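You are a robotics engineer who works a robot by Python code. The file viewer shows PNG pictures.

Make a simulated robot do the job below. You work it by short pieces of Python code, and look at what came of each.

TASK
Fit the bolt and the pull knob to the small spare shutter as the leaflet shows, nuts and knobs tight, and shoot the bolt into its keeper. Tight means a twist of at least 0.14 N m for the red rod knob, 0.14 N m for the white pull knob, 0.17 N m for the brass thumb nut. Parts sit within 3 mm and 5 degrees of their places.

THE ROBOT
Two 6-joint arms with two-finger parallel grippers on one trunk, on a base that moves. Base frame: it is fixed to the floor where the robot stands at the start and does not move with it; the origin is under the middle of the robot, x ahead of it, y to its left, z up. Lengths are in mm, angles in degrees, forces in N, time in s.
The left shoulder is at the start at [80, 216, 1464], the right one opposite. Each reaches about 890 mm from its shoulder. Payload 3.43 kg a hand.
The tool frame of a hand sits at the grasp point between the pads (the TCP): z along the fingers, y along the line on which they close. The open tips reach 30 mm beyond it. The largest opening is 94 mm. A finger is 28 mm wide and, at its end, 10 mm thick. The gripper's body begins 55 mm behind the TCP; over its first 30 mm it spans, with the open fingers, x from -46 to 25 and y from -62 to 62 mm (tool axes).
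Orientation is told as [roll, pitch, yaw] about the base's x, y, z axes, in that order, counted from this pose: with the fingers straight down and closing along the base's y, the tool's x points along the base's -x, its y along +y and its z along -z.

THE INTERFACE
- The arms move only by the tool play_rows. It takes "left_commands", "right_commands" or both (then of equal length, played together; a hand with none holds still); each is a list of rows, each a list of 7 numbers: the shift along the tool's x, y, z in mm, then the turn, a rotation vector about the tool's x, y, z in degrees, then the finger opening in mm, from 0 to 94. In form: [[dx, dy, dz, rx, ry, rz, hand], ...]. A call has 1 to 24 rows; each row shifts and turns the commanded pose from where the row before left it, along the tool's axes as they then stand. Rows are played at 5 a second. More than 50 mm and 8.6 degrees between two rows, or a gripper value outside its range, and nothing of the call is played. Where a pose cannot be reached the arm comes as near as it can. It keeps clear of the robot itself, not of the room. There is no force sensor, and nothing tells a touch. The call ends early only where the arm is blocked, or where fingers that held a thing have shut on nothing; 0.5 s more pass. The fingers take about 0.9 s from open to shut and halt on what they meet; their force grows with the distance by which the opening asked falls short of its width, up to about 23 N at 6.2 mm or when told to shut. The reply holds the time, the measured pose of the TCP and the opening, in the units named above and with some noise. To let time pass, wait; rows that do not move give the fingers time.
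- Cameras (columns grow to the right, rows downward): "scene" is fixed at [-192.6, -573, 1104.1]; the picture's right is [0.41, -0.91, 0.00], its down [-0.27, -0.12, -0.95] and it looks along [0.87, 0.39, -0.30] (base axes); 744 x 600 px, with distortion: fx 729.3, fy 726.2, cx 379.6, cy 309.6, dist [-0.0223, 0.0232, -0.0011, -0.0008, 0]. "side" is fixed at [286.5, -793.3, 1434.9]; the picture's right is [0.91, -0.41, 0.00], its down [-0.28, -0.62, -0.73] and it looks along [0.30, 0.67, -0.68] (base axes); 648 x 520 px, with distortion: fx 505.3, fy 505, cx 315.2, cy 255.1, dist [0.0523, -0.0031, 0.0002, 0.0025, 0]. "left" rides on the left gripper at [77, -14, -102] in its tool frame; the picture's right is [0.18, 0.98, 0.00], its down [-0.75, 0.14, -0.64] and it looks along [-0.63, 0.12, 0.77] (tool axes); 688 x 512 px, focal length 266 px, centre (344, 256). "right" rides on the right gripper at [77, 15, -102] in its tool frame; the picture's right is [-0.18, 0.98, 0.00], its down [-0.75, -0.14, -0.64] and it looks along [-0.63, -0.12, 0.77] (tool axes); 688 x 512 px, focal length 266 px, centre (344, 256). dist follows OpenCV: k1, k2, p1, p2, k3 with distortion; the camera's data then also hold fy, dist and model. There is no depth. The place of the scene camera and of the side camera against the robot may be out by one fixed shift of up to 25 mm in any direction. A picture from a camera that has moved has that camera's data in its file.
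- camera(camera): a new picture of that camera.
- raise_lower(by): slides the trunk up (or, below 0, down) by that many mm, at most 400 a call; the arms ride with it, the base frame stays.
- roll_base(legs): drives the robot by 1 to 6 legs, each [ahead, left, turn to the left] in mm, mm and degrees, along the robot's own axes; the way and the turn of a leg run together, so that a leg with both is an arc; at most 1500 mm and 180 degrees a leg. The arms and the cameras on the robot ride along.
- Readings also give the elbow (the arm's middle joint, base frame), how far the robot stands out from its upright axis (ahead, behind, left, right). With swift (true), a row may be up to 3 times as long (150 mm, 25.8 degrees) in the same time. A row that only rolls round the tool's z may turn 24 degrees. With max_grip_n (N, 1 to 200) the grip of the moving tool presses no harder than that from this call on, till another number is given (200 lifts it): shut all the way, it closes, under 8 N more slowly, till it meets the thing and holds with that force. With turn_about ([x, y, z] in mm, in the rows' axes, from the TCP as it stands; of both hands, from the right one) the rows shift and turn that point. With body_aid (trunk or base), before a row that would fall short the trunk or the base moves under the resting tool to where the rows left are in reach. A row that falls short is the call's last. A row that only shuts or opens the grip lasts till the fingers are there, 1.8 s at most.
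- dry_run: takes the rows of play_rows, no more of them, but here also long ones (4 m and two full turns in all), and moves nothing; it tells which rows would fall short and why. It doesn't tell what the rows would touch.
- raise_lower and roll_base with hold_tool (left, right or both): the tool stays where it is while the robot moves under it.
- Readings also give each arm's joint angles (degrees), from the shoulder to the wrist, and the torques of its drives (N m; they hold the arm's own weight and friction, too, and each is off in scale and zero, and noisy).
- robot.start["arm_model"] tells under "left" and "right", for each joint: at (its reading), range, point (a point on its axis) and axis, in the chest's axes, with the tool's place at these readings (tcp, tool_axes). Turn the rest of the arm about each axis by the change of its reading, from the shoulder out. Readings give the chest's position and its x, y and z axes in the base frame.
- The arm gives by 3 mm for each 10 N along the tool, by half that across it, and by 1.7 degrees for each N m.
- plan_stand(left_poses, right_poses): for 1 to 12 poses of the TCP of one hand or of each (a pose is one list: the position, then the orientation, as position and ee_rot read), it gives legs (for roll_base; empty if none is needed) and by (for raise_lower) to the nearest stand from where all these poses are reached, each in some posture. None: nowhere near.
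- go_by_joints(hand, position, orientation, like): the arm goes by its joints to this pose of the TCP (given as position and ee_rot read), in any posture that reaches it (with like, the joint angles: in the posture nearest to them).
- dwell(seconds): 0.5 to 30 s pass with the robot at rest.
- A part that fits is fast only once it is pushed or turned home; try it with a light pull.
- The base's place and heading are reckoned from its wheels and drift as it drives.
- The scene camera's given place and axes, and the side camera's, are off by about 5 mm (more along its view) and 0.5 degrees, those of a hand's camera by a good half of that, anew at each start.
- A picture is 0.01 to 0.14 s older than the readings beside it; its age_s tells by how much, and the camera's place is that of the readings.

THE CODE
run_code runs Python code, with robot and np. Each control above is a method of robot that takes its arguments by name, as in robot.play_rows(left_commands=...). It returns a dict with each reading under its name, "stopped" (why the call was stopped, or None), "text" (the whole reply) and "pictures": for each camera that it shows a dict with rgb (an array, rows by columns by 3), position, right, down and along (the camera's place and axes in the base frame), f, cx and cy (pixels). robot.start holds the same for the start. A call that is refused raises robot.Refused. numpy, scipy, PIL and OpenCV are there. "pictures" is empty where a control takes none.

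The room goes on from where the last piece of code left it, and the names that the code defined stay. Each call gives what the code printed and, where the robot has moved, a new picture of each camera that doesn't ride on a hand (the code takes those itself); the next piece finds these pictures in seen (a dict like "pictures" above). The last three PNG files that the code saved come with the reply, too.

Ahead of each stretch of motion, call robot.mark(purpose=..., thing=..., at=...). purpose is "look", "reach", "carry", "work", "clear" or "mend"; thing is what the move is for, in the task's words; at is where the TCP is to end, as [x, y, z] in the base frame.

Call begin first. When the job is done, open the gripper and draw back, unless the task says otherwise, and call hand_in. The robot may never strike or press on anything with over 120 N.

Request:
begin()

```text
The code runs in /workdir/runs/start0.
time_s: 0.0
left_position: [461.8, -17.4, 976.1]
left_ee_rot: [-0.1, -0.1, 0.0]
left_finger_gap: 94.0
left_joint angles: [-31.4, 15.3, 0.0, 91.6, 0.0, -106.8, 31.4]
left_joint torques: [0.85, 10.36, -0.63, 5.91, 0.42, -0.08, -0.11]
left_elbow: [192.7, 147.7, 1124.0]
right_position: [303.4, -444.4, 991.4]
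right_ee_rot: [0.1, -0.2, 0.0]
right_finger_gap: 93.8
right_joint angles: [45.8, -3.6, 0.0, 117.9, 0.1, -114.2, -45.6]
right_joint torques: [0.28, 7.68, 0.28, 9.32, -0.02, 0.0, 0.0]
right_elbow: [92.7, -226.8, 1102.5]
trunk travel left (down, up): [-796.0, 44.0]
robot x, y, heading: [0.2, 1.2, 0.2]
stands out: [513.0, 332.0, 312.0, 506.0]
chest position: [0.6, 0.2, 1464.1]
chest axes: [[1.0, 0.0, -0.0002], [0.0, 1.0, 0.0001], [0.0002, -0.0001, 1.0]]
at 0 s; pictures: scene, side
```

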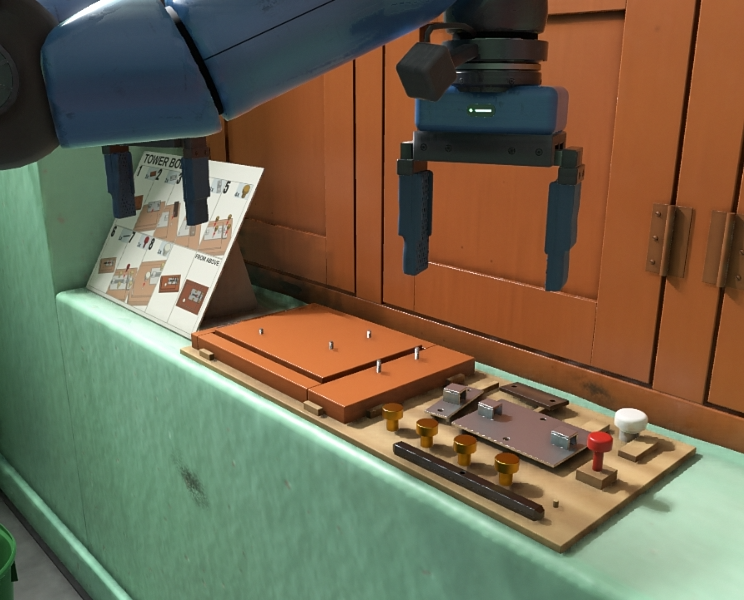

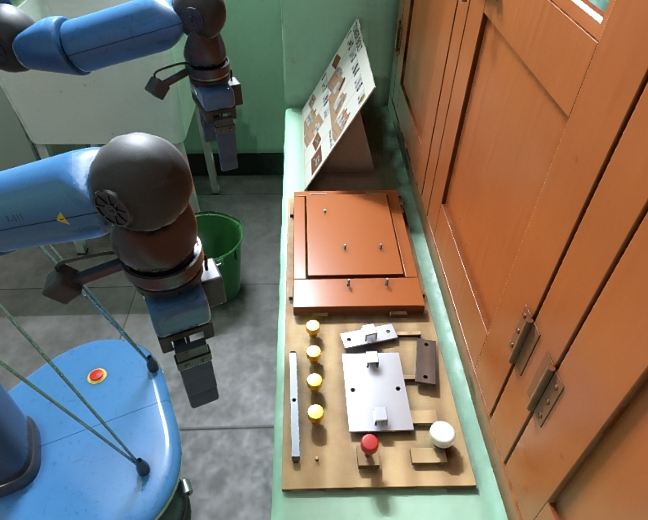

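```python
from PIL import Image
import cv2, os, json
print(robot.start.keys())
print(robot.start['arm_model'])
P={}
for c in ['left','right','scene','side']:
    r=robot.camera(camera=c)
    P[c]=r['pictures'][c]
    print(c,{k:v for k,v in P[c].items() if k!='rgb'})
def save(p,name,box=None,s=1):
    im=Image.fromarray(p['rgb'] if isinstance(p,dict) else p)
    if box: im=im.crop(box)
    if s!=1: im=im.resize((int(im.width*s),int(im.height*s)),Image.LANCZOS)
    im.save(name)
save(P['left'],'l.png',s=1.5);save(P['right'],'r.png',s=1.5)
save(P['scene'],'s.png',(70,130,290,350),5)
```

```text
dict_keys(['stopped', 'text', 'time_s', 'left_position', 'left_ee_rot', 'left_finger_gap', 'left_joint angles', 'left_joint torques', 'left_elbow', 'right_position', 'right_ee_rot', 'right_finger_gap', 'right_joint angles', 'right_joint torques', 'right_elbow', 'trunk travel left (down, up)', 'robot x, y, heading', 'stands out', 'chest position', 'chest axes', 'pictures', 'arm_model'])
{'left': {'at': [-31.43, 15.27, 0.0, 91.56, 0.0, -106.82, 31.44], 'range': [[-107.0, 107.0], [-66.0, 124.0], [0.0, 0.0], [2.0, 147.0], [-164.0, 164.0], [-115.0, 115.0], [-172.0, 172.0]], 'point': [[79.7, 215.8, 102.1], [79.8, 215.8, 0.2], [104.2, 200.8, -104.7], [191.7, 147.3, -339.7], [283.9, 91.0, -345.7], [460.2, -16.8, -283.1], [460.2, -16.8, -353.1]], 'axis': [[-0.0002, 0.0001, 1.0], [-0.5215, -0.8532, 0.0], [0.0, 0.0, 0.0], [-0.5215, -0.8532, 0.0], [-0.8167, 0.4992, -0.2897], [-0.5215, -0.8532, 0.0], [-0.0002, 0.0001, 1.0]], 'slides': [False, False, False, False, False, False, False], 'tcp': [460.3, -16.8, -488.1], 'tool_axes': [[-1.0, 0.0, -0.0002], [0.0, 1.0, -0.0001], [0.0002, -0.0001, -1.0]]}, 'right': {'at': [45.76, -3.56, 0.0, 117.86, 0.06, -114.22, -45.61], 'range': [[-107.0, 107.0], [-66.0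, 124.0], [0.0, 0.0], [2.0, 147.0], [-164.0, 164.0], [-115.0, 115.0], [-172.0, 172.0]], 'point': [[79.7, -215.5, 102.1], [79.8, -215.5, 0.2], [75.1, -210.7, -108.3], [89.9, -225.9, -363.8], [165.1, -303.1, -355.7], [302.4, -444.1, -266.8], [302.6, -444.2, -336.8]], 'axis': [[0.0002, -0.0001, -1.0], [-0.7164, -0.6977, -0.0001], [0.0, 0.0, 0.0], [-0.7164, -0.6977, -0.0001], [0.6358, -0.6529, 0.4117], [-0.7161, -0.698, -0.001], [0.0018, -0.0005, -1.0]], 'slides': [False, False, False, False, False, False, False], 'tcp': [302.8, -444.2, -471.8], 'tool_axes': [[-1.0, 0.0021, -0.0018], [0.0022, 1.0, -0.0005], [0.0018, -0.0005, -1.0]]}}
left {'position': array([ 382.7,  -31.5, 1075.9]), 'right': array([-1.833e-01,  9.830e-01, -2.000e-04]), 'down': array([0.7535, 0.1406, 0.6422]), 'along': array([ 0.6313,  0.1177, -0.7665]), 'f': 266.4, 'cx': 344.0, 'cy': 256.0, 'age_s': 0.016}
right {'position': array([ 227. , -430.3, 1095. ]), 'right': array([1.864e-01, 9.825e-01, 9.000e-04]), 'down': array([ 0.7536, -0.1436,  0.6415]), 'along': array([ 0.6304, -0.1189, -0.7671]), 'f': 266.4, 'cx': 344.0, 'cy': 256.0, 'age_s': 0.047}
scene {'position': array([-192.6, -573. , 1104.1]), 'right': array([ 0.4052, -0.9142,  0.    ]), 'down': array([-0.2739, -0.1214, -0.9541]), 'along': array([ 0.8722,  0.3866, -0.2996]), 'f': 729.3, 'cx': 379.6, 'cy': 309.6, 'fy': 726.2, 'dist': array([-0.0223,  0.0232, -0.0011, -0.0008,  0.    ]), 'model': 'radial', 'age_s': 0.022}
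side {'position': array([ 286.5, -793.3, 1434.9]), 'right': array([ 0.9116, -0.411 ,  0.    ]), 'down': array([-0.2791, -0.6189, -0.7342]), 'along': array([ 0.3018,  0.6693, -0.6789]), 'f': 505.3, 'cx': 315.2, 'cy': 255.1, 'fy': 505.0, 'dist': array([ 0.0523, -0.0031,  0.0002,  0.0025,  0.    ]), 'model': 'radial', 'age_s': 0.027}
at 0 s; pictures: l.png, r.png, s.png
```

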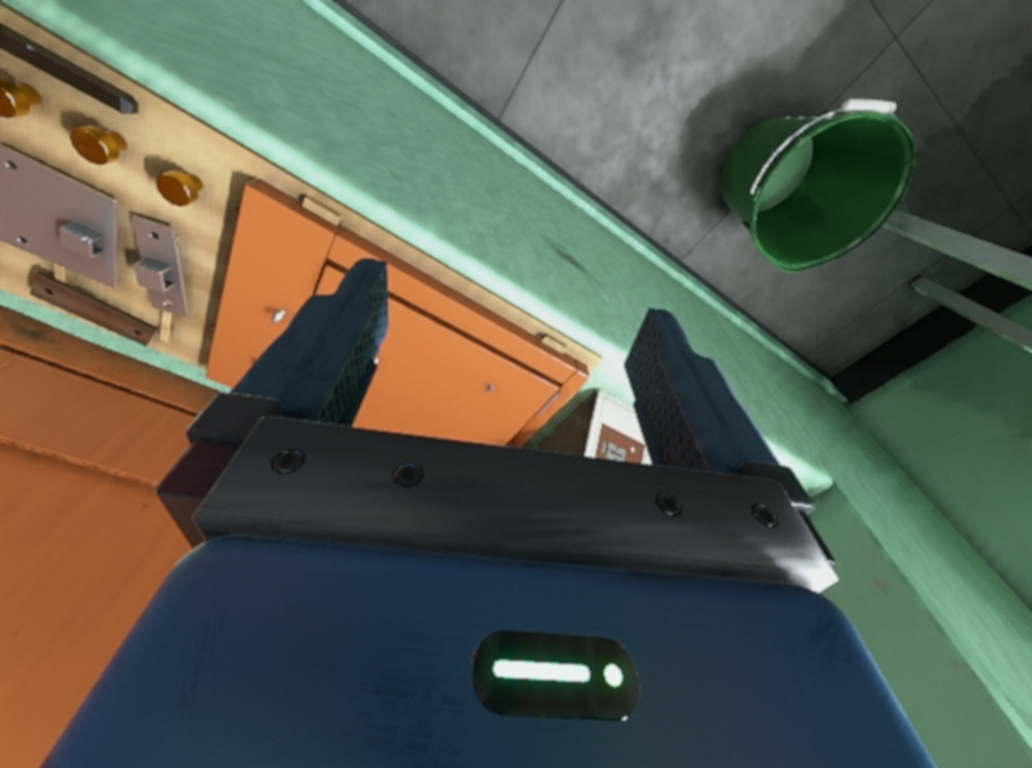

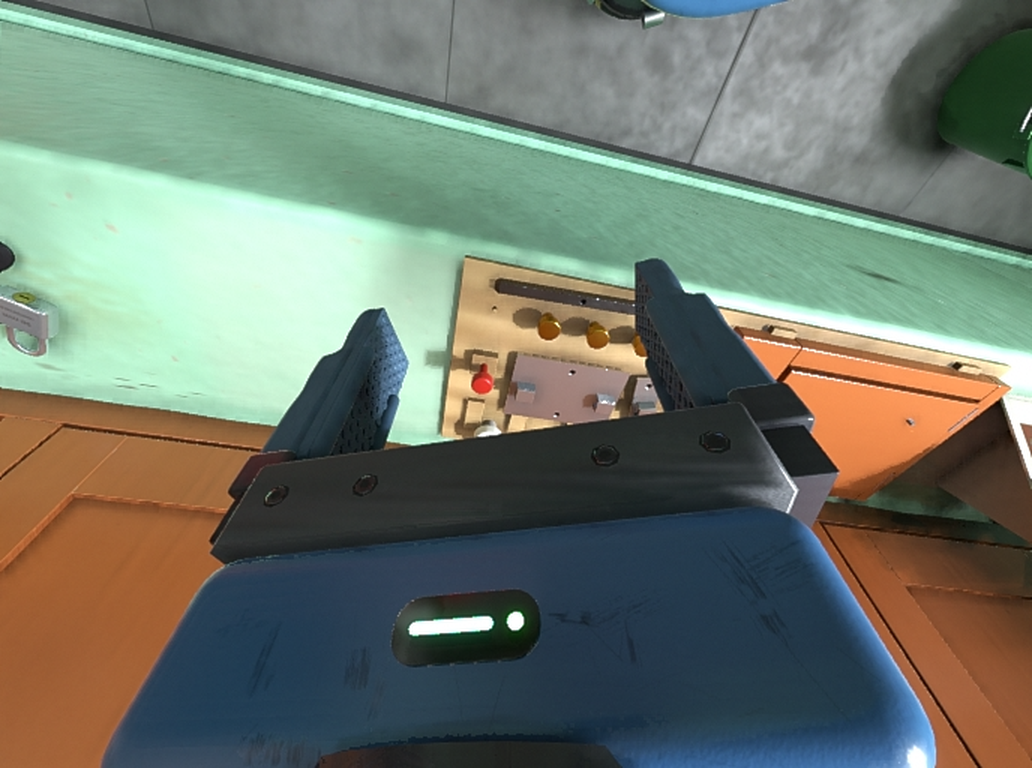

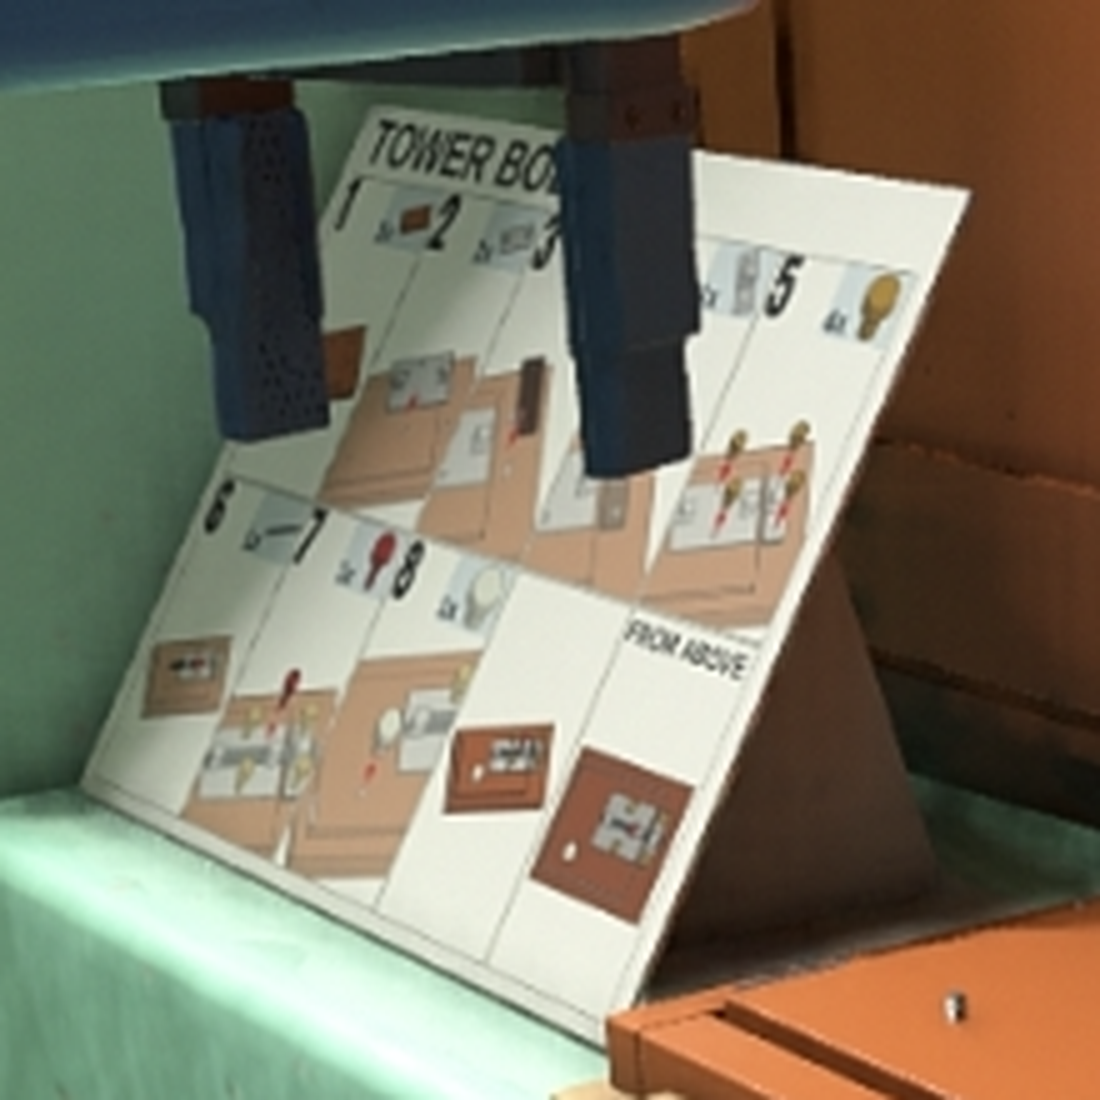

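```python
def grab(c,n=6):
    ps=[robot.camera(camera=c) for i in range(n)]
    p=dict(ps[0]['pictures'][c])
    p['rgb']=np.clip(np.mean([q['pictures'][c]['rgb'].astype(float) for q in ps],0)+.5,0,255).astype(np.uint8)
    for k in ['position','right','down','along']:
        p[k]=np.mean([q['pictures'][c][k] for q in ps],0)
    p['t']=ps[-1].get('time_s')
    return p
for c in ['left','right','scene','side']:
    P[c]=grab(c,4)
    print(P[c]['t'],P[c]['position'])
P0=dict(P)
save(P['scene'],'s.png',(360,340,720,570),4)
save(P['side'],'d.png',(270,300,490,500),5.5)
save(P['side'],'d2.png',(270,170,450,330),6)
```

```text
None [ 382.7  -31.5 1075.9]
None [ 227.  -430.3 1095. ]
None [-192.6 -573.  1104.1]
None [ 286.5 -793.3 1434.9]
at 0 s; pictures: s.png, d.png, d2.png
```

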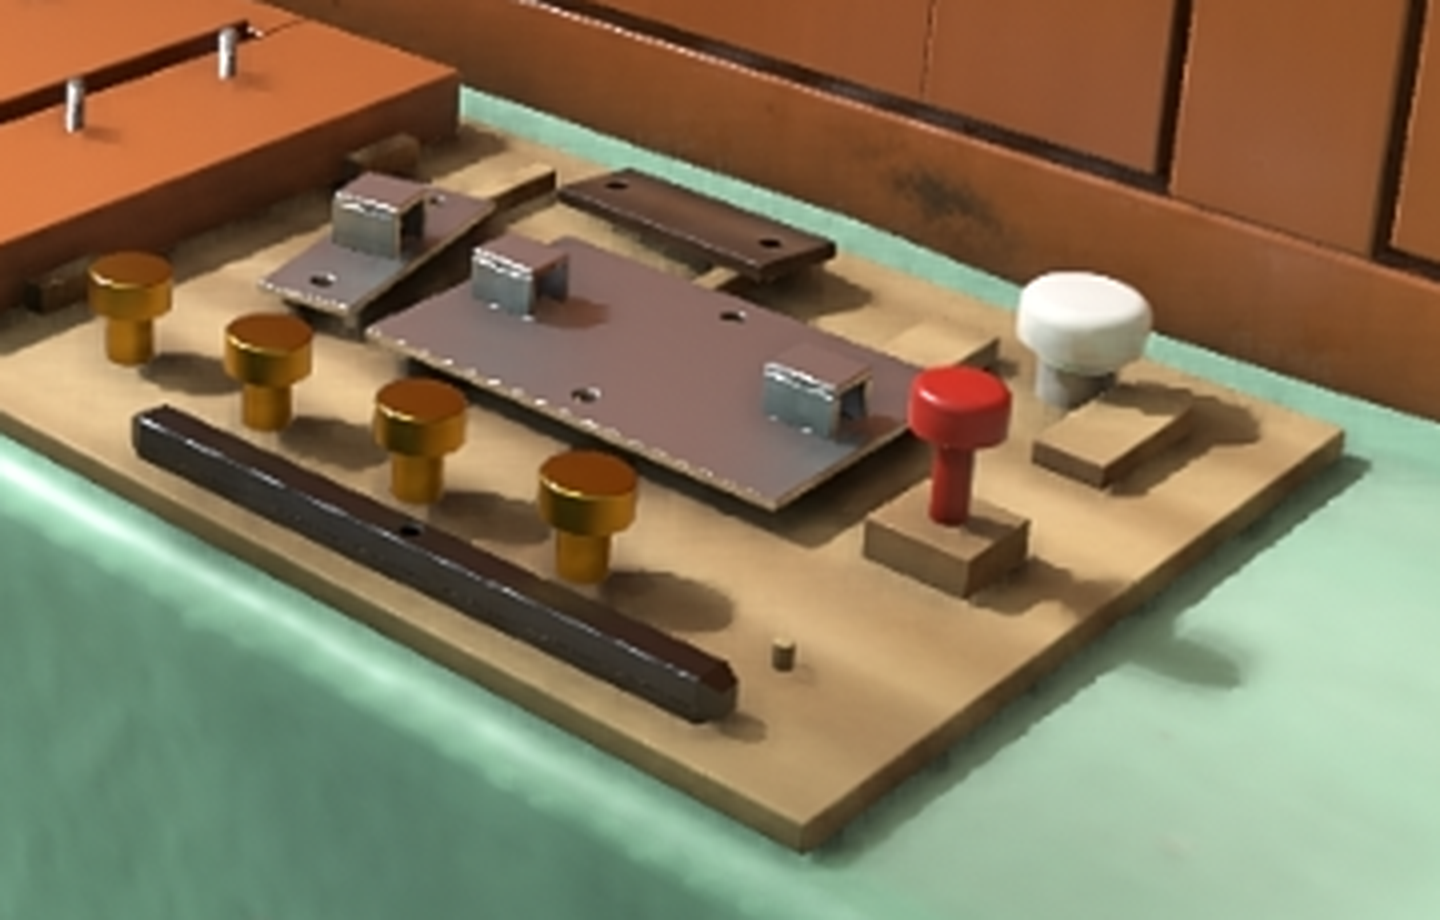

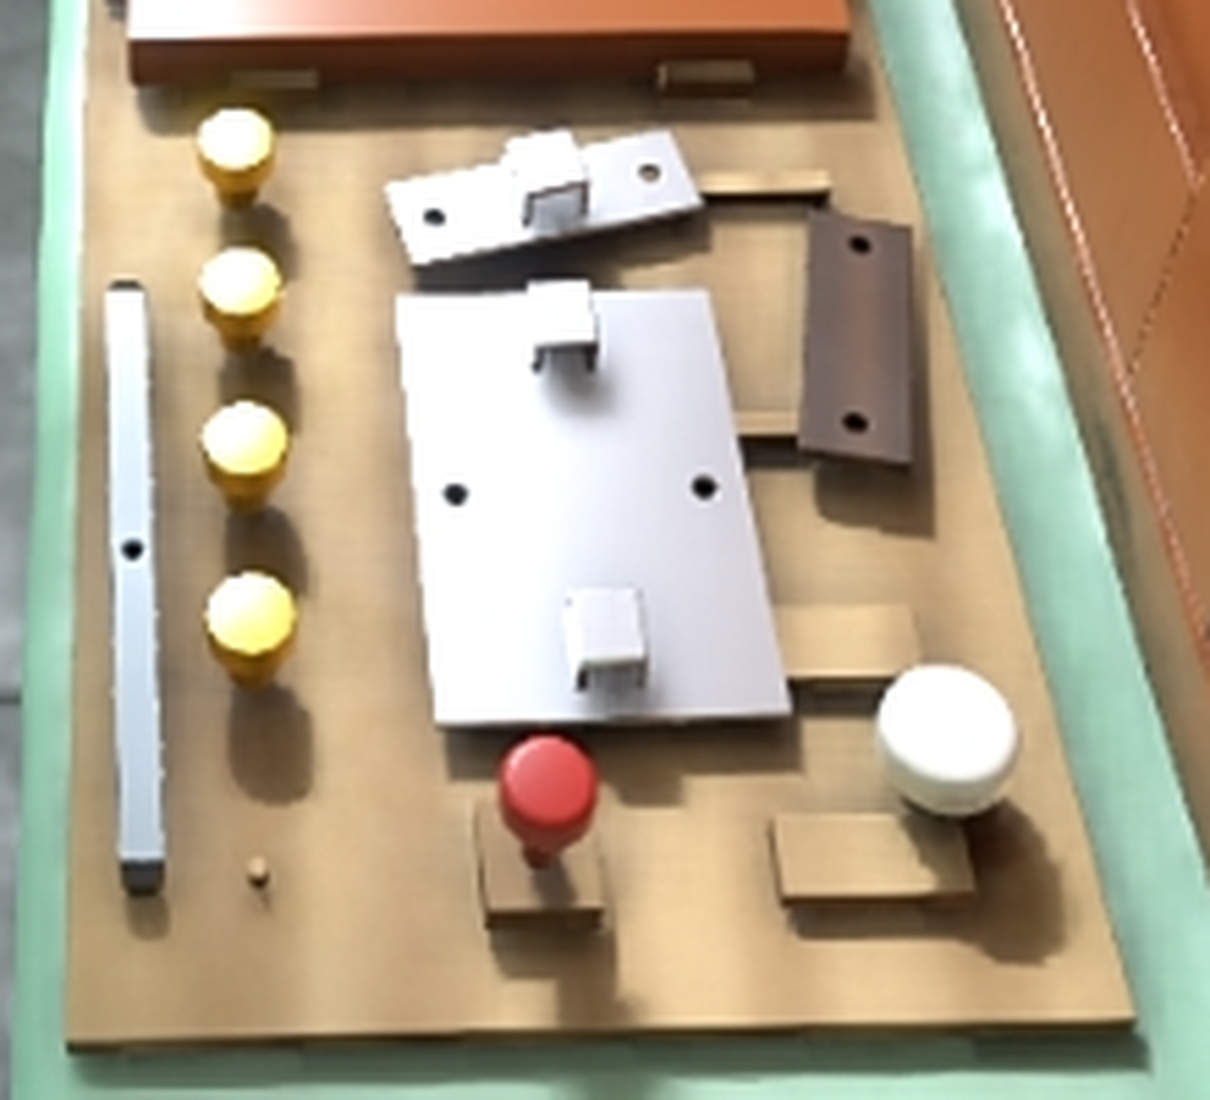

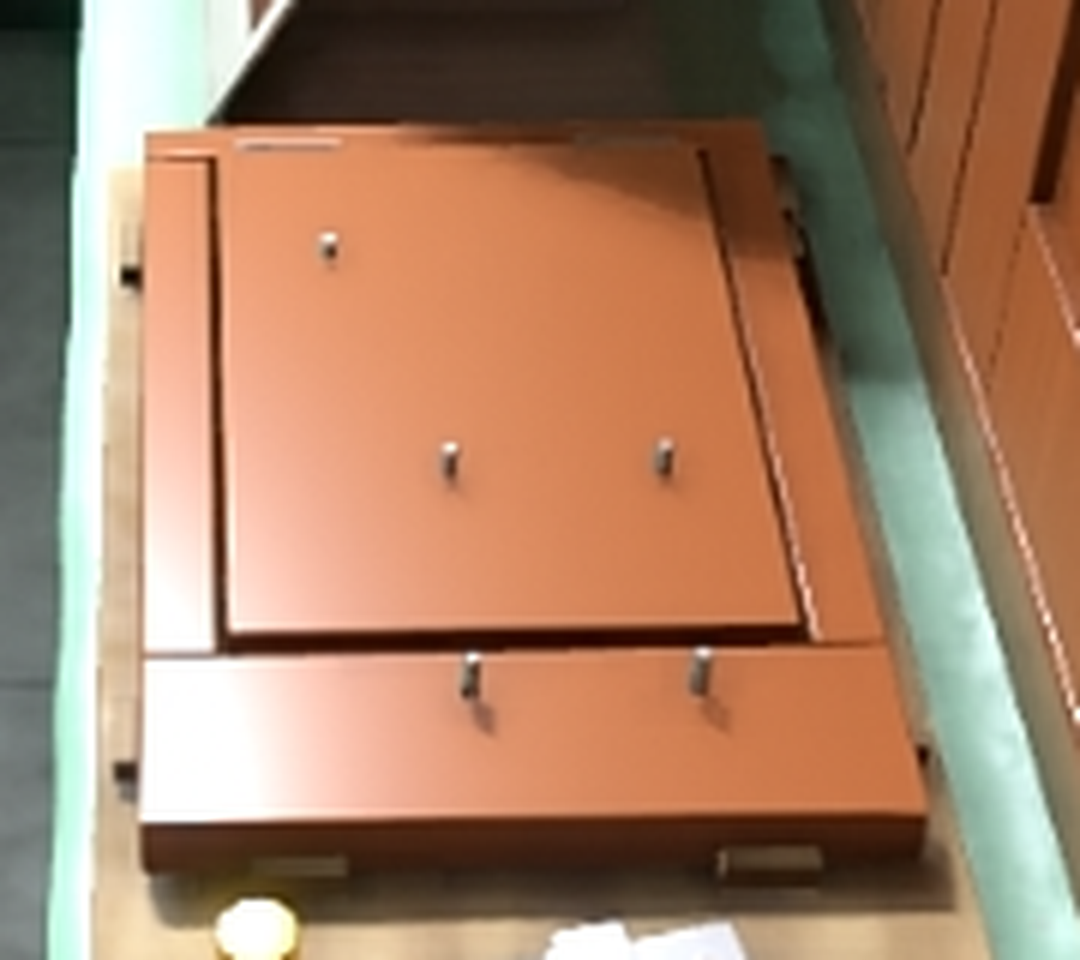

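```python
from scipy.spatial.transform import Rotation as Rot
from scipy.optimize import least_squares
np.set_printoptions(precision=2,suppress=True,linewidth=150)
def Kof(p): return np.array([[p['f'],0,p['cx']],[0,p.get('fy',p['f']),p['cy']],[0,0,1.]])
def Rof(p):
    M=np.array([p['right'],p['down'],p['along']],float)
    u,s,vt=np.linalg.svd(M); return u@vt
def ray(p,uv):
    d=np.array(p.get('dist',np.zeros(5)),float)
    n=cv2.undistortPoints(np.array([[uv]],float),Kof(p),d)[0,0]
    v=Rof(p).T@np.array([n[0],n[1],1.]); return np.array(p['position'],float),v/np.linalg.norm(v)
def proj(p,X):
    X=np.atleast_2d(np.array(X,float)); Y=(X-p['position'])@Rof(p).T
    d=np.array(p.get('dist',np.zeros(5)),float)
    return cv2.projectPoints(Y,np.zeros(3),np.zeros(3),Kof(p),d)[0][:,0,:]
def tri(obs):
    A=np.zeros((3,3));b=np.zeros(3)
    for p,uv in obs:
        o,v=ray(p,uv);M=np.eye(3)-np.outer(v,v);A+=M;b+=M@o
    X=np.linalg.solve(A,b)
    return X,[np.round(proj(p,X)[0]-uv,1) for p,uv in obs]
def onz(p,uv,z):
    o,v=ray(p,uv);return o+v*(z-o[2])/v[2]
sc=lambda x,y:(360+x/4-.5,340+y/4-.5)
sd=lambda x,y:(270+x/5.5-.5,300+y/5.5-.5)
sd2=lambda x,y:(270+x/6-.5,170+y/6-.5)
F={'boardFR':(sc(805,822),sd(68,1043)),'boardBR':(sc(1343,430),sd(1135,1020)),
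'plate_h1':(sc(586,395),sd(455,493)),'plate_h2':(sc(733,316),sd(704,487)),
'pk_h1':(sc(616,185),sd(860,244)),'pk_h2':(sc(769,243),sd(855,421)),
'kp_h1':(sc(322,280),sd(434,216)),'kp_h2':(sc(436,199),sd(650,172)),
'rod_h':(sc(408,531),sd(132,549)),'red':(sc(959,384),sd(548,778)),'white':(sc(1084,296),sd(947,725)),
'n1':(sc(131,268),sd(236,139)),'n2':(sc(269,331),sd(240,280)),'n3':(sc(420,398),sd(245,435)),'n4':(sc(588,472),sd(251,608)),
'stK1':(sc(76,82),sd2(472,657)),'stK2':(sc(228,30),sd2(703,652)),
'plFR':(sc(776,503),sd(437,722)),'plFL':(sc(366,331),sd(397,296)),'shBR':(sc(459,70),sd2(926,813))}
for k,(a,b) in F.items():
    print(k,*tri([(P['scene'],a),(P['side'],b)]))
save(P['scene'],'s.png',(170,280,490,440),4.5)
save(P['right'],'r.png',(280,160,460,300),7)
save(P['left'],'l.png',(0,0,240,280),4)
```

```text
boardFR [ 367.42 -499.38  716.59] [array([1.9, 1.4]), array([-0.3, -1.5])]
boardBR [ 617.96 -602.28  712.  ] [array([1.2, 0.7]), array([-0.4, -1.1])]
plate_h1 [ 525.08 -407.54  727.51] [array([0.1, 0.1]), array([-0. , -0.1])]
plate_h2 [ 592.5  -434.29  726.56] [array([0.3, 0.2]), array([-0.1, -0.3])]
pk_h1 [ 685.44 -376.37  721.57] [array([0.1, 0.1]), array([-0. , -0.1])]
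pk_h2 [ 643.95 -434.31  728.58] [array([0.2, 0.1]), array([-0.1, -0.2])]
kp_h1 [ 565.06 -316.3   727.96] [array([-0., -0.]), array([0., 0.])]
kp_h2 [ 636.14 -329.5   728.4 ] [array([-0.2, -0.2]), array([0.1, 0.2])]
rod_h [ 432.32 -386.31  728.9 ] [array([0.4, 0.3]), array([-0.1, -0.3])]
red [ 496.3  -509.1   764.85] [array([0.9, 0.6]), array([-0.2, -0.8])]
white [ 605.52 -530.21  745.26] [array([0.9, 0.6]), array([-0.3, -0.8])]
n1 [ 514.63 -275.43  745.76] [array([-0., -0.]), array([0., 0.])]
n2 [ 493.61 -325.51  745.18] [array([-0.1, -0.1]), array([0. , 0.1])]
n3 [ 472.71 -375.58  745.  ] [array([-0., -0.]), array([0., 0.])]
n4 [ 451.75 -426.07  744.9 ] [array([0.1, 0. ]), array([-0., -0.])]
stK1 [ 616.75 -212.06  757.3 ] [array([-0.5, -0.4]), array([0.2, 0.4])]
stK2 [ 683.99 -239.09  756.6 ] [array([-0.4, -0.4]), array([0.2, 0.4])]
plFR [ 488.42 -467.3   726.22] [array([0.4, 0.3]), array([-0.1, -0.3])]
plFL [ 541.17 -338.14  726.25] [array([-0.1, -0.1]), array([0. , 0.1])]
shBR [ 721.18 -311.24  739.37] [array([0.1, 0.1]), array([-0. , -0.1])]
at 0 s; pictures: s.png, r.png, l.png
```

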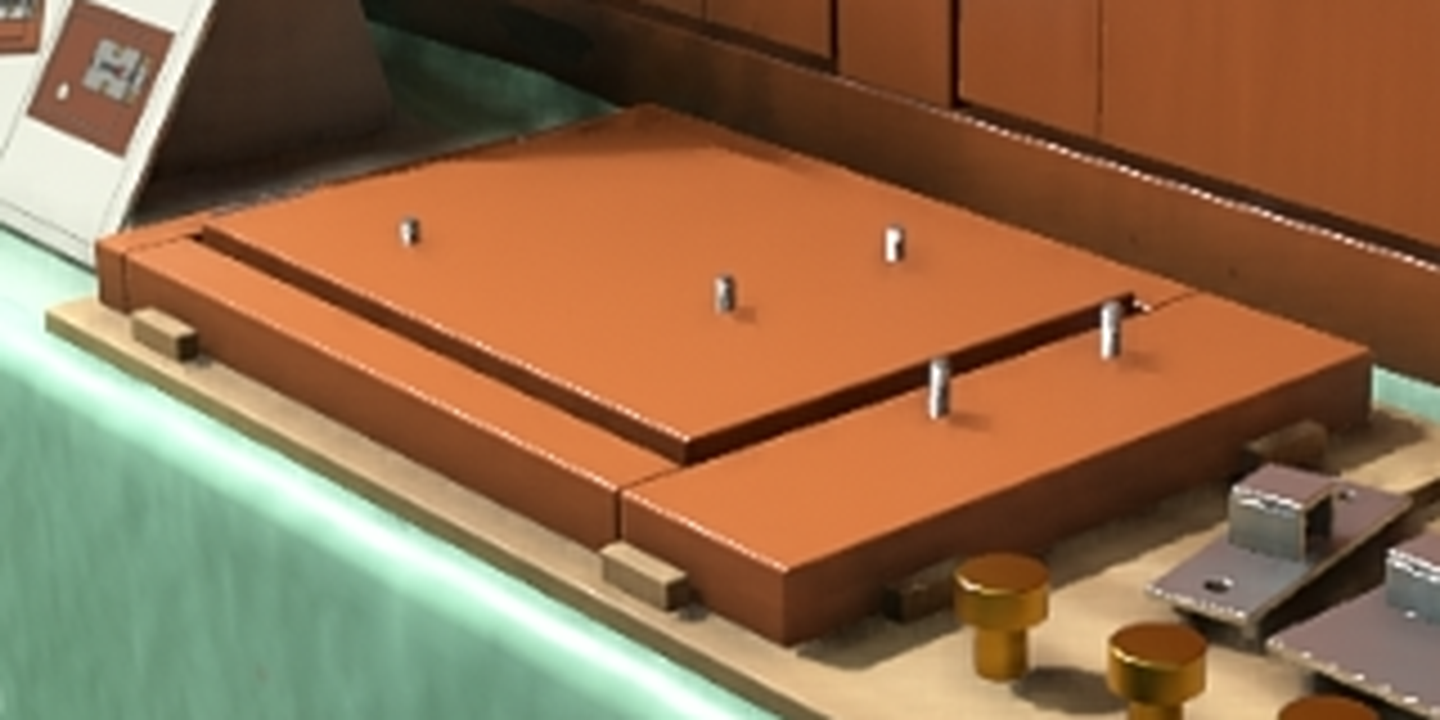

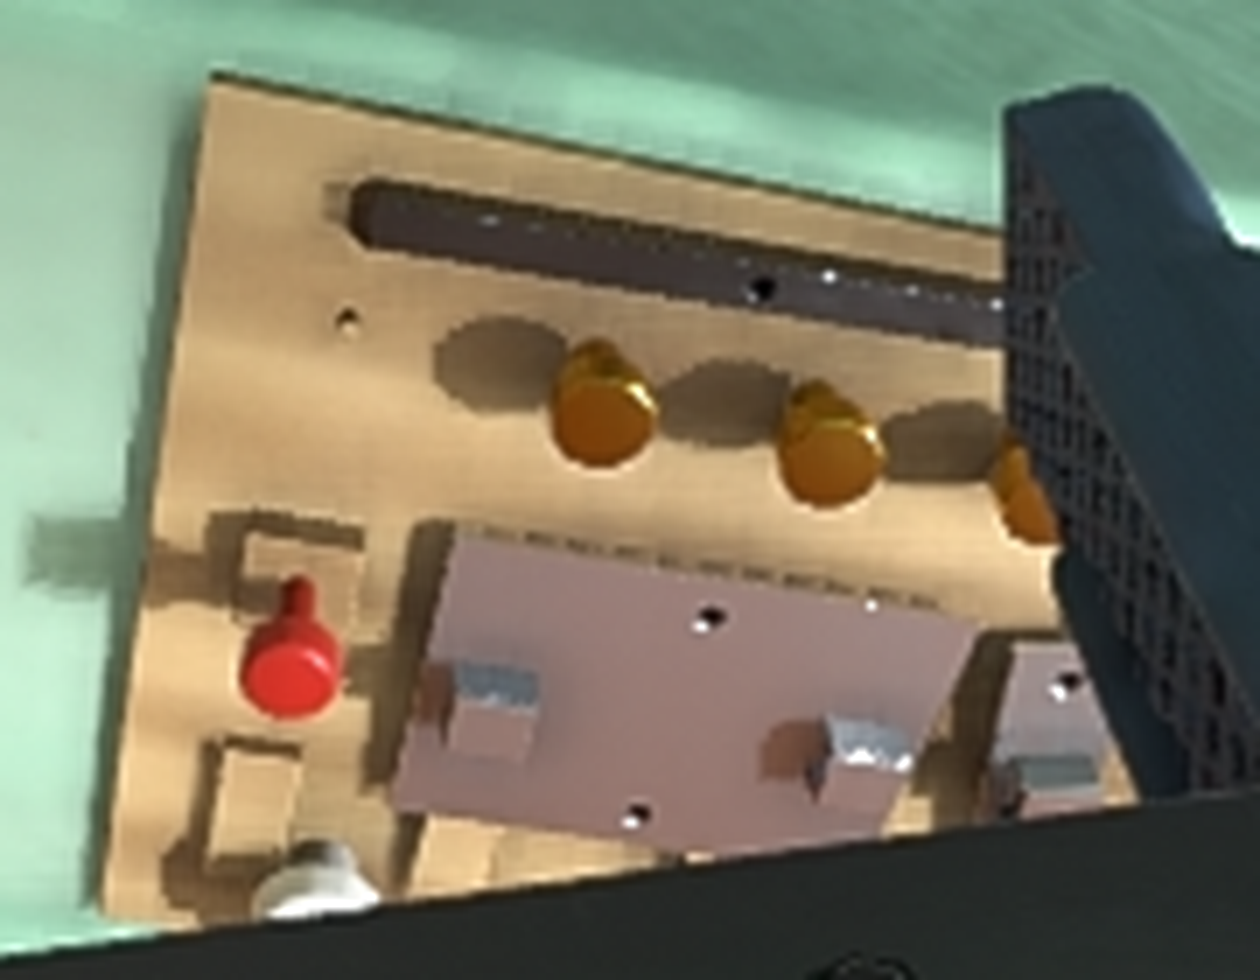

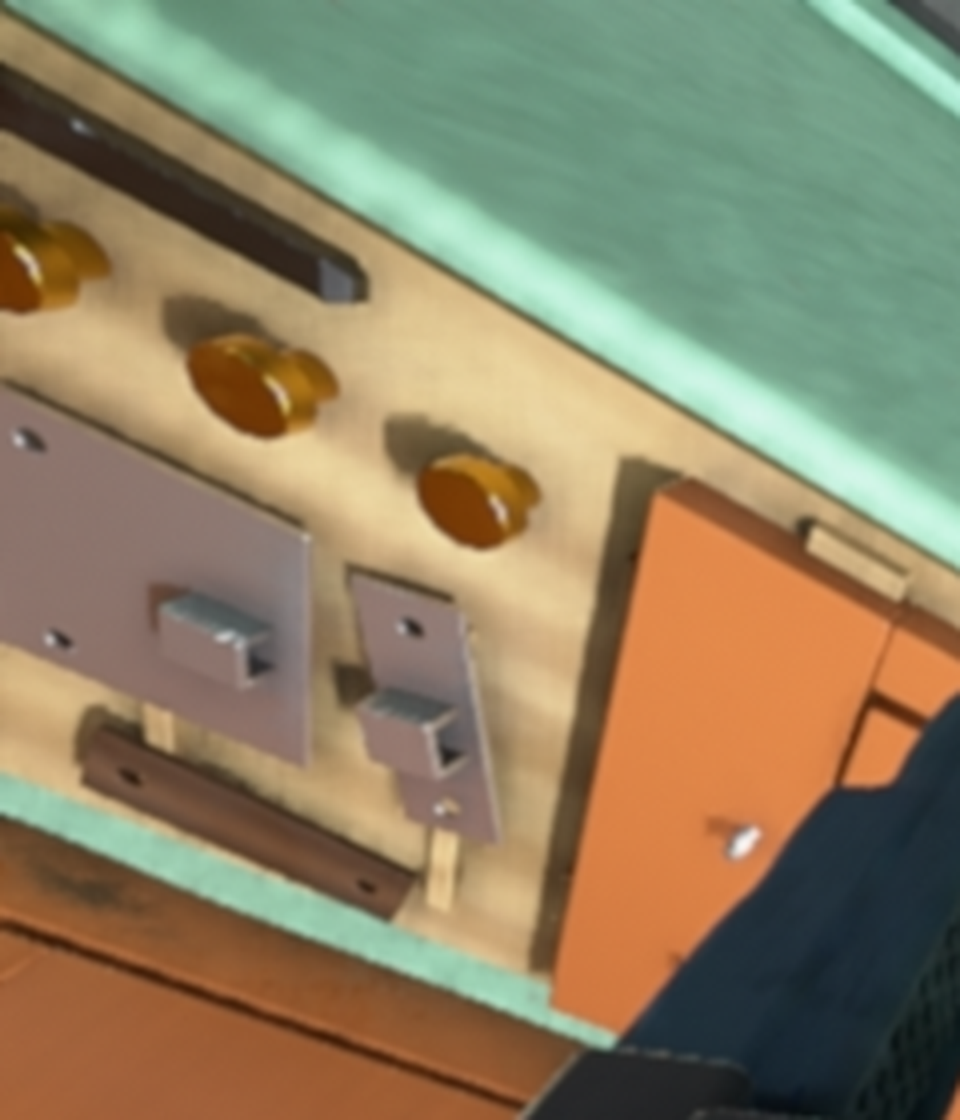

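```python
r=robot.camera(camera='right');print(r.keys(),r['text'])
for i in range(4):
    r=robot.dwell(seconds=0.5)
    p=robot.camera(camera='right')['pictures']['right']
    print(r['time_s'],r['right_position'],r['right_ee_rot'],r['right_joint angles'],r['right_joint torques'],r['robot x, y, heading'],r['chest position'],p['position'],p['along'])
print(r['text'])
# leaflet
lf=lambda x,y:(70+x/5-.5,130+y/5-.5)
src=np.float32([lf(372,103),lf(972,190),lf(608,1052),lf(78,786)])
H=cv2.getPerspectiveTransform(src,np.float32([[0,0],[1400,0],[1400,1000],[0,1000]]))
save(cv2.warpPerspective(P['scene']['rgb'],H,(1400,1000),flags=cv2.INTER_CUBIC),'lf.png')
save(P['side'],'d.png',(290,10,390,200),6)
```

```text
dict_keys(['stopped', 'text', 'taken', 'pictures']) taken
0.5 [303.5, -444.5, 991.5] [0.1, -0.2, 0.0] [45.8, -3.5, 0.0, 117.9, 0.1, -114.2, -45.6] [0.39, 7.56, 0.32, 9.34, -0.02, -0.02, 0.02] [0.2, 1.2, 0.2] [0.6, 0.2, 1464.1] [ 227.1 -430.4 1095.1] [ 0.63 -0.12 -0.77]
1.0 [303.4, -444.4, 991.5] [0.1, -0.2, 0.0] [45.8, -3.6, 0.0, 117.9, 0.1, -114.2, -45.6] [0.31, 7.42, 0.27, 9.36, -0.03, -0.01, 0.01] [0.2, 1.2, 0.2] [0.6, 0.2, 1464.1] [ 227.  -430.3 1095. ] [ 0.63 -0.12 -0.77]
1.5 [303.4, -444.4, 991.4] [0.1, -0.2, 0.0] [45.8, -3.6, 0.0, 117.9, 0.1, -114.2, -45.6] [0.29, 7.64, 0.25, 9.39, -0.03, 0.0, 0.02] [0.2, 1.2, 0.2] [0.6, 0.2, 1464.1] [ 227.  -430.3 1095. ] [ 0.63 -0.12 -0.77]
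2.0 [303.4, -444.4, 991.5] [0.1, -0.2, 0.0] [45.8, -3.6, 0.0, 117.9, 0.1, -114.2, -45.6] [0.35, 7.73, 0.3, 9.43, -0.03, 0.01, 0.02] [0.2, 1.2, 0.2] [0.6, 0.2, 1464.1] [ 227.  -430.3 1095. ] [ 0.63 -0.12 -0.77]
time_s: 2.0
left_position: [461.8, -17.4, 976.1]
left_ee_rot: [-0.1, -0.1, 0.0]
left_finger_gap: 94.0
left_joint angles: [-31.4, 15.3, 0.0, 91.6, 0.0, -106.8, 31.4]
left_joint torques: [0.87, 10.23, -0.5, 5.9, 0.39, -0.06, -0.11]
left_elbow: [192.7, 147.7, 1124.0]
right_position: [303.4, -444.4, 991.5]
right_ee_rot: [0.1, -0.2, 0.0]
right_finger_gap: 93.8
right_joint angles: [45.8, -3.6, 0.0, 117.9, 0.1, -114.2, -45.6]
right_joint torques: [0.35, 7.73, 0.3, 9.43, -0.03, 0.01, 0.02]
right_elbow: [92.7, -226.8, 1102.5]
trunk travel left (down, up): [-796.0, 44.0]
robot x, y, heading: [0.2, 1.2, 0.2]
stands out: [513.0, 332.0, 312.0, 506.0]
chest position: [0.6, 0.2, 1464.1]
chest axes: [[1.0, 0.0, -0.0002], [0.0, 1.0, 0.0001], [0.0002, -0.0001, 1.0]]
at 2 s; pictures: scene, side, lf.png, d.png
```

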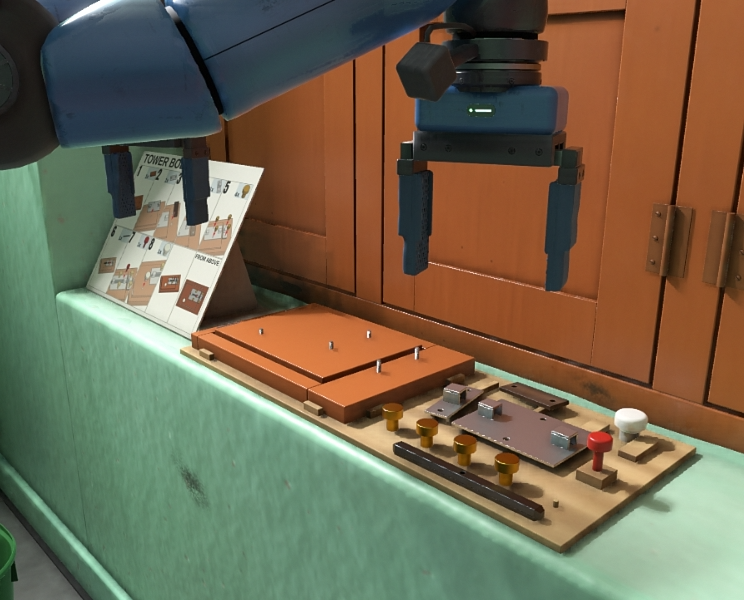

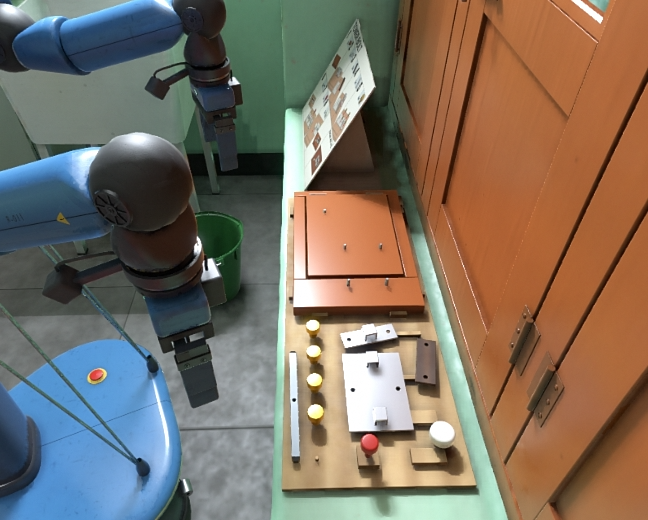

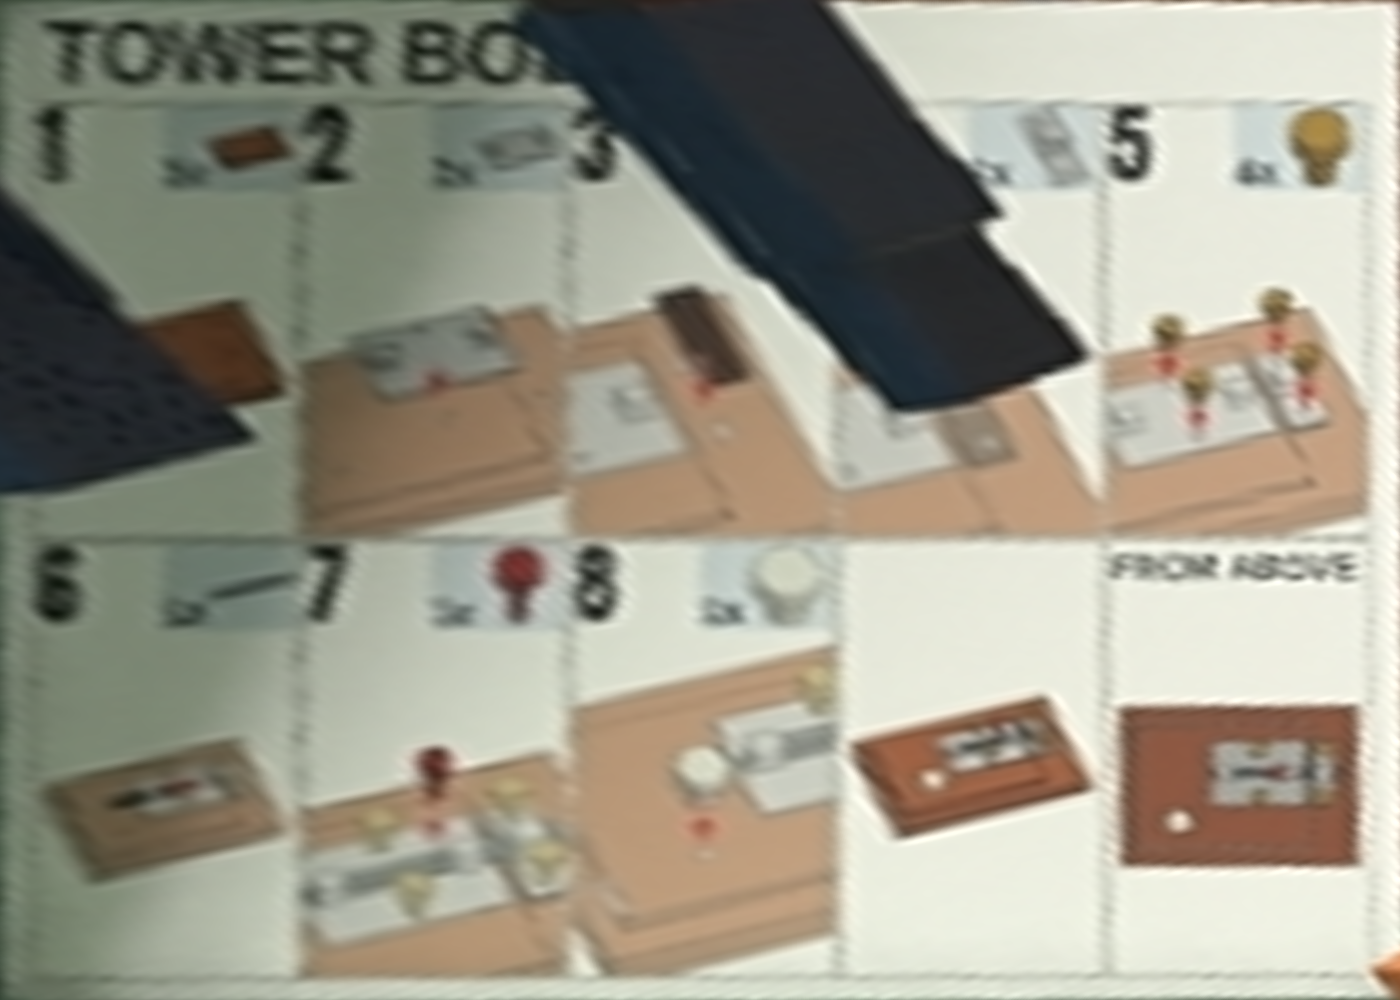

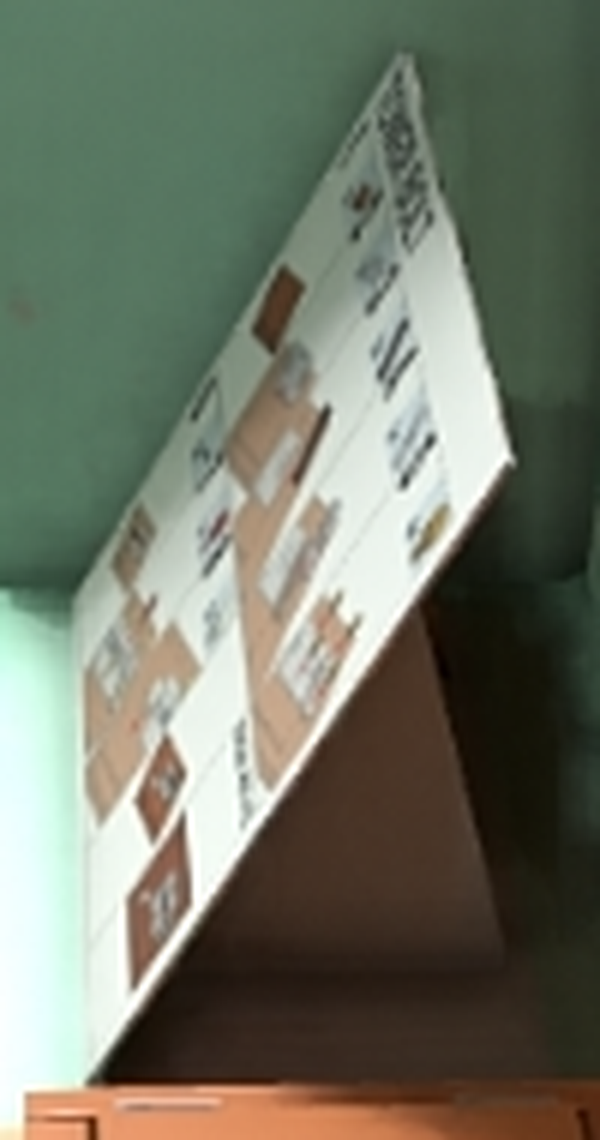

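```python
sc2=lambda x,y:(170+x/4.5-.5,280+y/4.5-.5)
rr=lambda x,y:(280+x/7-.5,160+y/7-.5)
ll=lambda x,y:(x/4-.5,y/4-.5)
f15=lambda x,y:(x/1.5-.5,y/1.5-.5)
sd3=lambda x,y:(290+x/6-.5,10+y/6-.5)
O={k:{'scene':a,'side':b} for k,(a,b) in F.items()}
O['stP1']={'scene':sc2(724,278),'side':sd2(450,445)}
O['stP2']={'scene':sc2(895,228),'side':sd2(665,442)}
O['stW']={'scene':sc2(409,220),'side':sd2(329,236),'left':f15(490,388),'right':f15(911,423)}
O['shFR']={'scene':sc2(785,571),'side':sd2(139,822),'left':ll(657,493)}
O['shFL']={'scene':sc2(96,241),'side':sd2(146,131)}
O['shBL']={'scene':sc2(647,103),'side':sd2(758,120)}
O['leafFR']={'scene':sc2(690,438),'side':sd2(229,633)}
O['leafBR']={'scene':sc2(1133,292),'side':sd2(800,624)}
O['boardFL']={'scene':sc2(46,314),'side':sd2(110,169),'left':f15(602,355),'right':f15(1010,386)}
O['lfTR']={'scene':lf(972,190),'side':sd3(514,459)}
O['lfTL']={'scene':lf(372,103),'side':sd3(405,48)}
O['lfBL']={'scene':lf(78,786),'side':sd3(72,600)}
for k,uv in {'boardFR':rr(210,82),'rod_h':rr(762,290),'n4':rr(602,425),'n3':rr(829,466),'red':rr(289,683),'plate_h1':rr(709,618),'plate_h2':rr(637,816),'kp_h1':rr(1065,686),'plFR':rr(456,533),'plFL':rr(981,625)}.items(): O[k]['right']=uv
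for k,uv in {'plate_h1':ll(28,439),'plate_h2':ll(58,639),'kp_h1':ll(410,627),'kp_h2':ll(446,809),'pk_h1':ll(367,886),'pk_h2':ll(130,776),'n1':ll(461,512),'n2':ll(236,392),'shBR':ll(552,1003),'rod_h':ll(82,126),'plFL':ll(309,538),'stK1':ll(736,850)}.items(): O[k]['left']=uv
cams=['scene','side','left','right'];names=list(O)
def pert(p,d):
    q=dict(p);R=Rot.from_rotvec(np.radians(d[3:6])).as_matrix()
    q['position']=p['position']+d[:3]
    for k in ['right','down','along']: q[k]=R@p[k]
    return q
X0=np.array([tri([(P0[c],uv) for c,uv in O[k].items() if c in('scene','side')])[0] for k in names])
def res(x):
    sh=x[:3];d=x[3:27].reshape(4,6);X=x[27:].reshape(-1,3);r=[sh/15]
    for i,c in enumerate(cams):
        dd=d[i].copy()
        r.append(dd/(np.array([4,4,4,.4,.4,.4])*(1 if i<2 else .5)))
        if i<2: dd[:3]+=sh
        q=pert(P0[c],dd)
        idx=[j for j,k in enumerate(names) if c in O[k]]
        r.append(((proj(q,X[idx])-np.array([O[names[j]][c] for j in idx]))/.35).ravel())
    return np.concatenate(r)
s=least_squares(res,np.r_[np.zeros(27),X0.ravel()],loss='soft_l1')
print(s.cost,s.x[:3]);print(s.x[3:27].reshape(4,6))
XB=dict(zip(names,s.x[27:].reshape(-1,3)))
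d=XB['boardFL']-XB['boardFR'];ang=np.degrees(np.arctan2(d[1],d[0]))-90;print(ang)
Rk=Rot.from_euler('z',ang,degrees=True).as_matrix()
for k in names: print(k,XB[k],Rk.T@XB[k])
C0={c:pert(P0[c],s.x[3+6*i:9+6*i]+(np.r_[s.x[:3],0,0,0] if i<2 else 0)) for i,c in enumerate(cams)}
```

```text
151.60603049793394 [ -1.97 -10.62 -15.22]
[[-2.75 -2.39  2.9  -0.33 -0.23  0.05]
 [ 2.51  1.54 -4.94 -0.02 -0.4  -0.09]
 [ 1.39 -0.37  0.29  0.2  -0.13 -0.07]
 [-1.33  0.53 -0.1  -0.12  0.26  0.12]]
-22.755032136940912
boardFR [ 372.66 -511.53  701.09] [ 541.51 -327.57  701.09]
boardBR [ 619.88 -615.59  701.37] [ 809.74 -327.91  701.37]
plate_h1 [ 529.38 -420.08  713.39] [ 650.66 -182.62  713.39]
plate_h2 [ 596.   -447.18  713.73] [ 722.58 -181.85  713.73]
pk_h1 [ 688.33 -389.52  709.32] [785.42 -92.96 709.32]
pk_h2 [ 646.07 -447.75  716.88] [ 768.97 -163.    716.88]
kp_h1 [ 569.81 -328.45  713.39] [652.5  -82.48 713.39]
kp_h2 [ 641.35 -341.5   714.01] [723.52 -66.85 714.01]
rod_h [ 450.37 -390.83  692.96] [ 566.49 -186.21  692.96]
red [ 500.09 -521.9   751.87] [ 663.04 -287.84  751.87]
white [ 607.94 -543.4   733.81] [ 770.8  -265.96  733.81]
n1 [ 520.61 -286.24  729.84] [590.8  -62.59 729.84]
n2 [ 498.51 -337.31  729.93] [ 590.17 -118.24  729.93]
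n3 [ 477.31 -387.82  729.92] [ 590.16 -173.02  729.92]
n4 [ 456.32 -438.63  730.03] [ 590.46 -227.99  730.03]
stK1 [ 622.15 -222.53  741.29] [659.8   35.43 741.29]
stK2 [ 688.32 -250.88  742.35] [731.78  34.89 742.35]
plFR [ 492.78 -479.92  711.98] [ 640.05 -251.97  711.98]
plFL [ 545.64 -350.43  711.9 ] [ 638.71 -112.11  711.9 ]
shBR [ 725.84 -322.93  724.88] [794.26 -17.05 724.88]
stP1 [ 660.7  -131.29  741.64] [660.06 134.48 741.64]
stP2 [ 727.29 -159.53  741.73] [732.39 134.2  741.73]
stW [673.45  -7.34 738.6 ] [623.87 253.72 738.6 ]
shFR [ 506.54 -230.    724.94] [556.08 -16.18 724.94]
shFL [645.96 100.76 724.04] [556.71 342.77 724.04]
shBL [867.47  10.49 724.23] [795.9  345.2  724.23]
leafFR [ 560.88 -172.91  732.04] [584.1   57.49 732.04]
leafBR [ 730.06 -242.53  730.89] [767.04  58.73 730.89]
boardFL [636.17 116.72 698.48] [541.51 353.7  698.48]
lfTR [822.32  71.46 958.41] [730.67 383.97 958.41]
lfTL [983.36 459.52 957.97] [729.08 804.11 957.97]
lfBL [842.99 515.45 698.6 ] [578.   801.39 698.6 ]
at 2 s; pictures: none, as the robot has not moved
```

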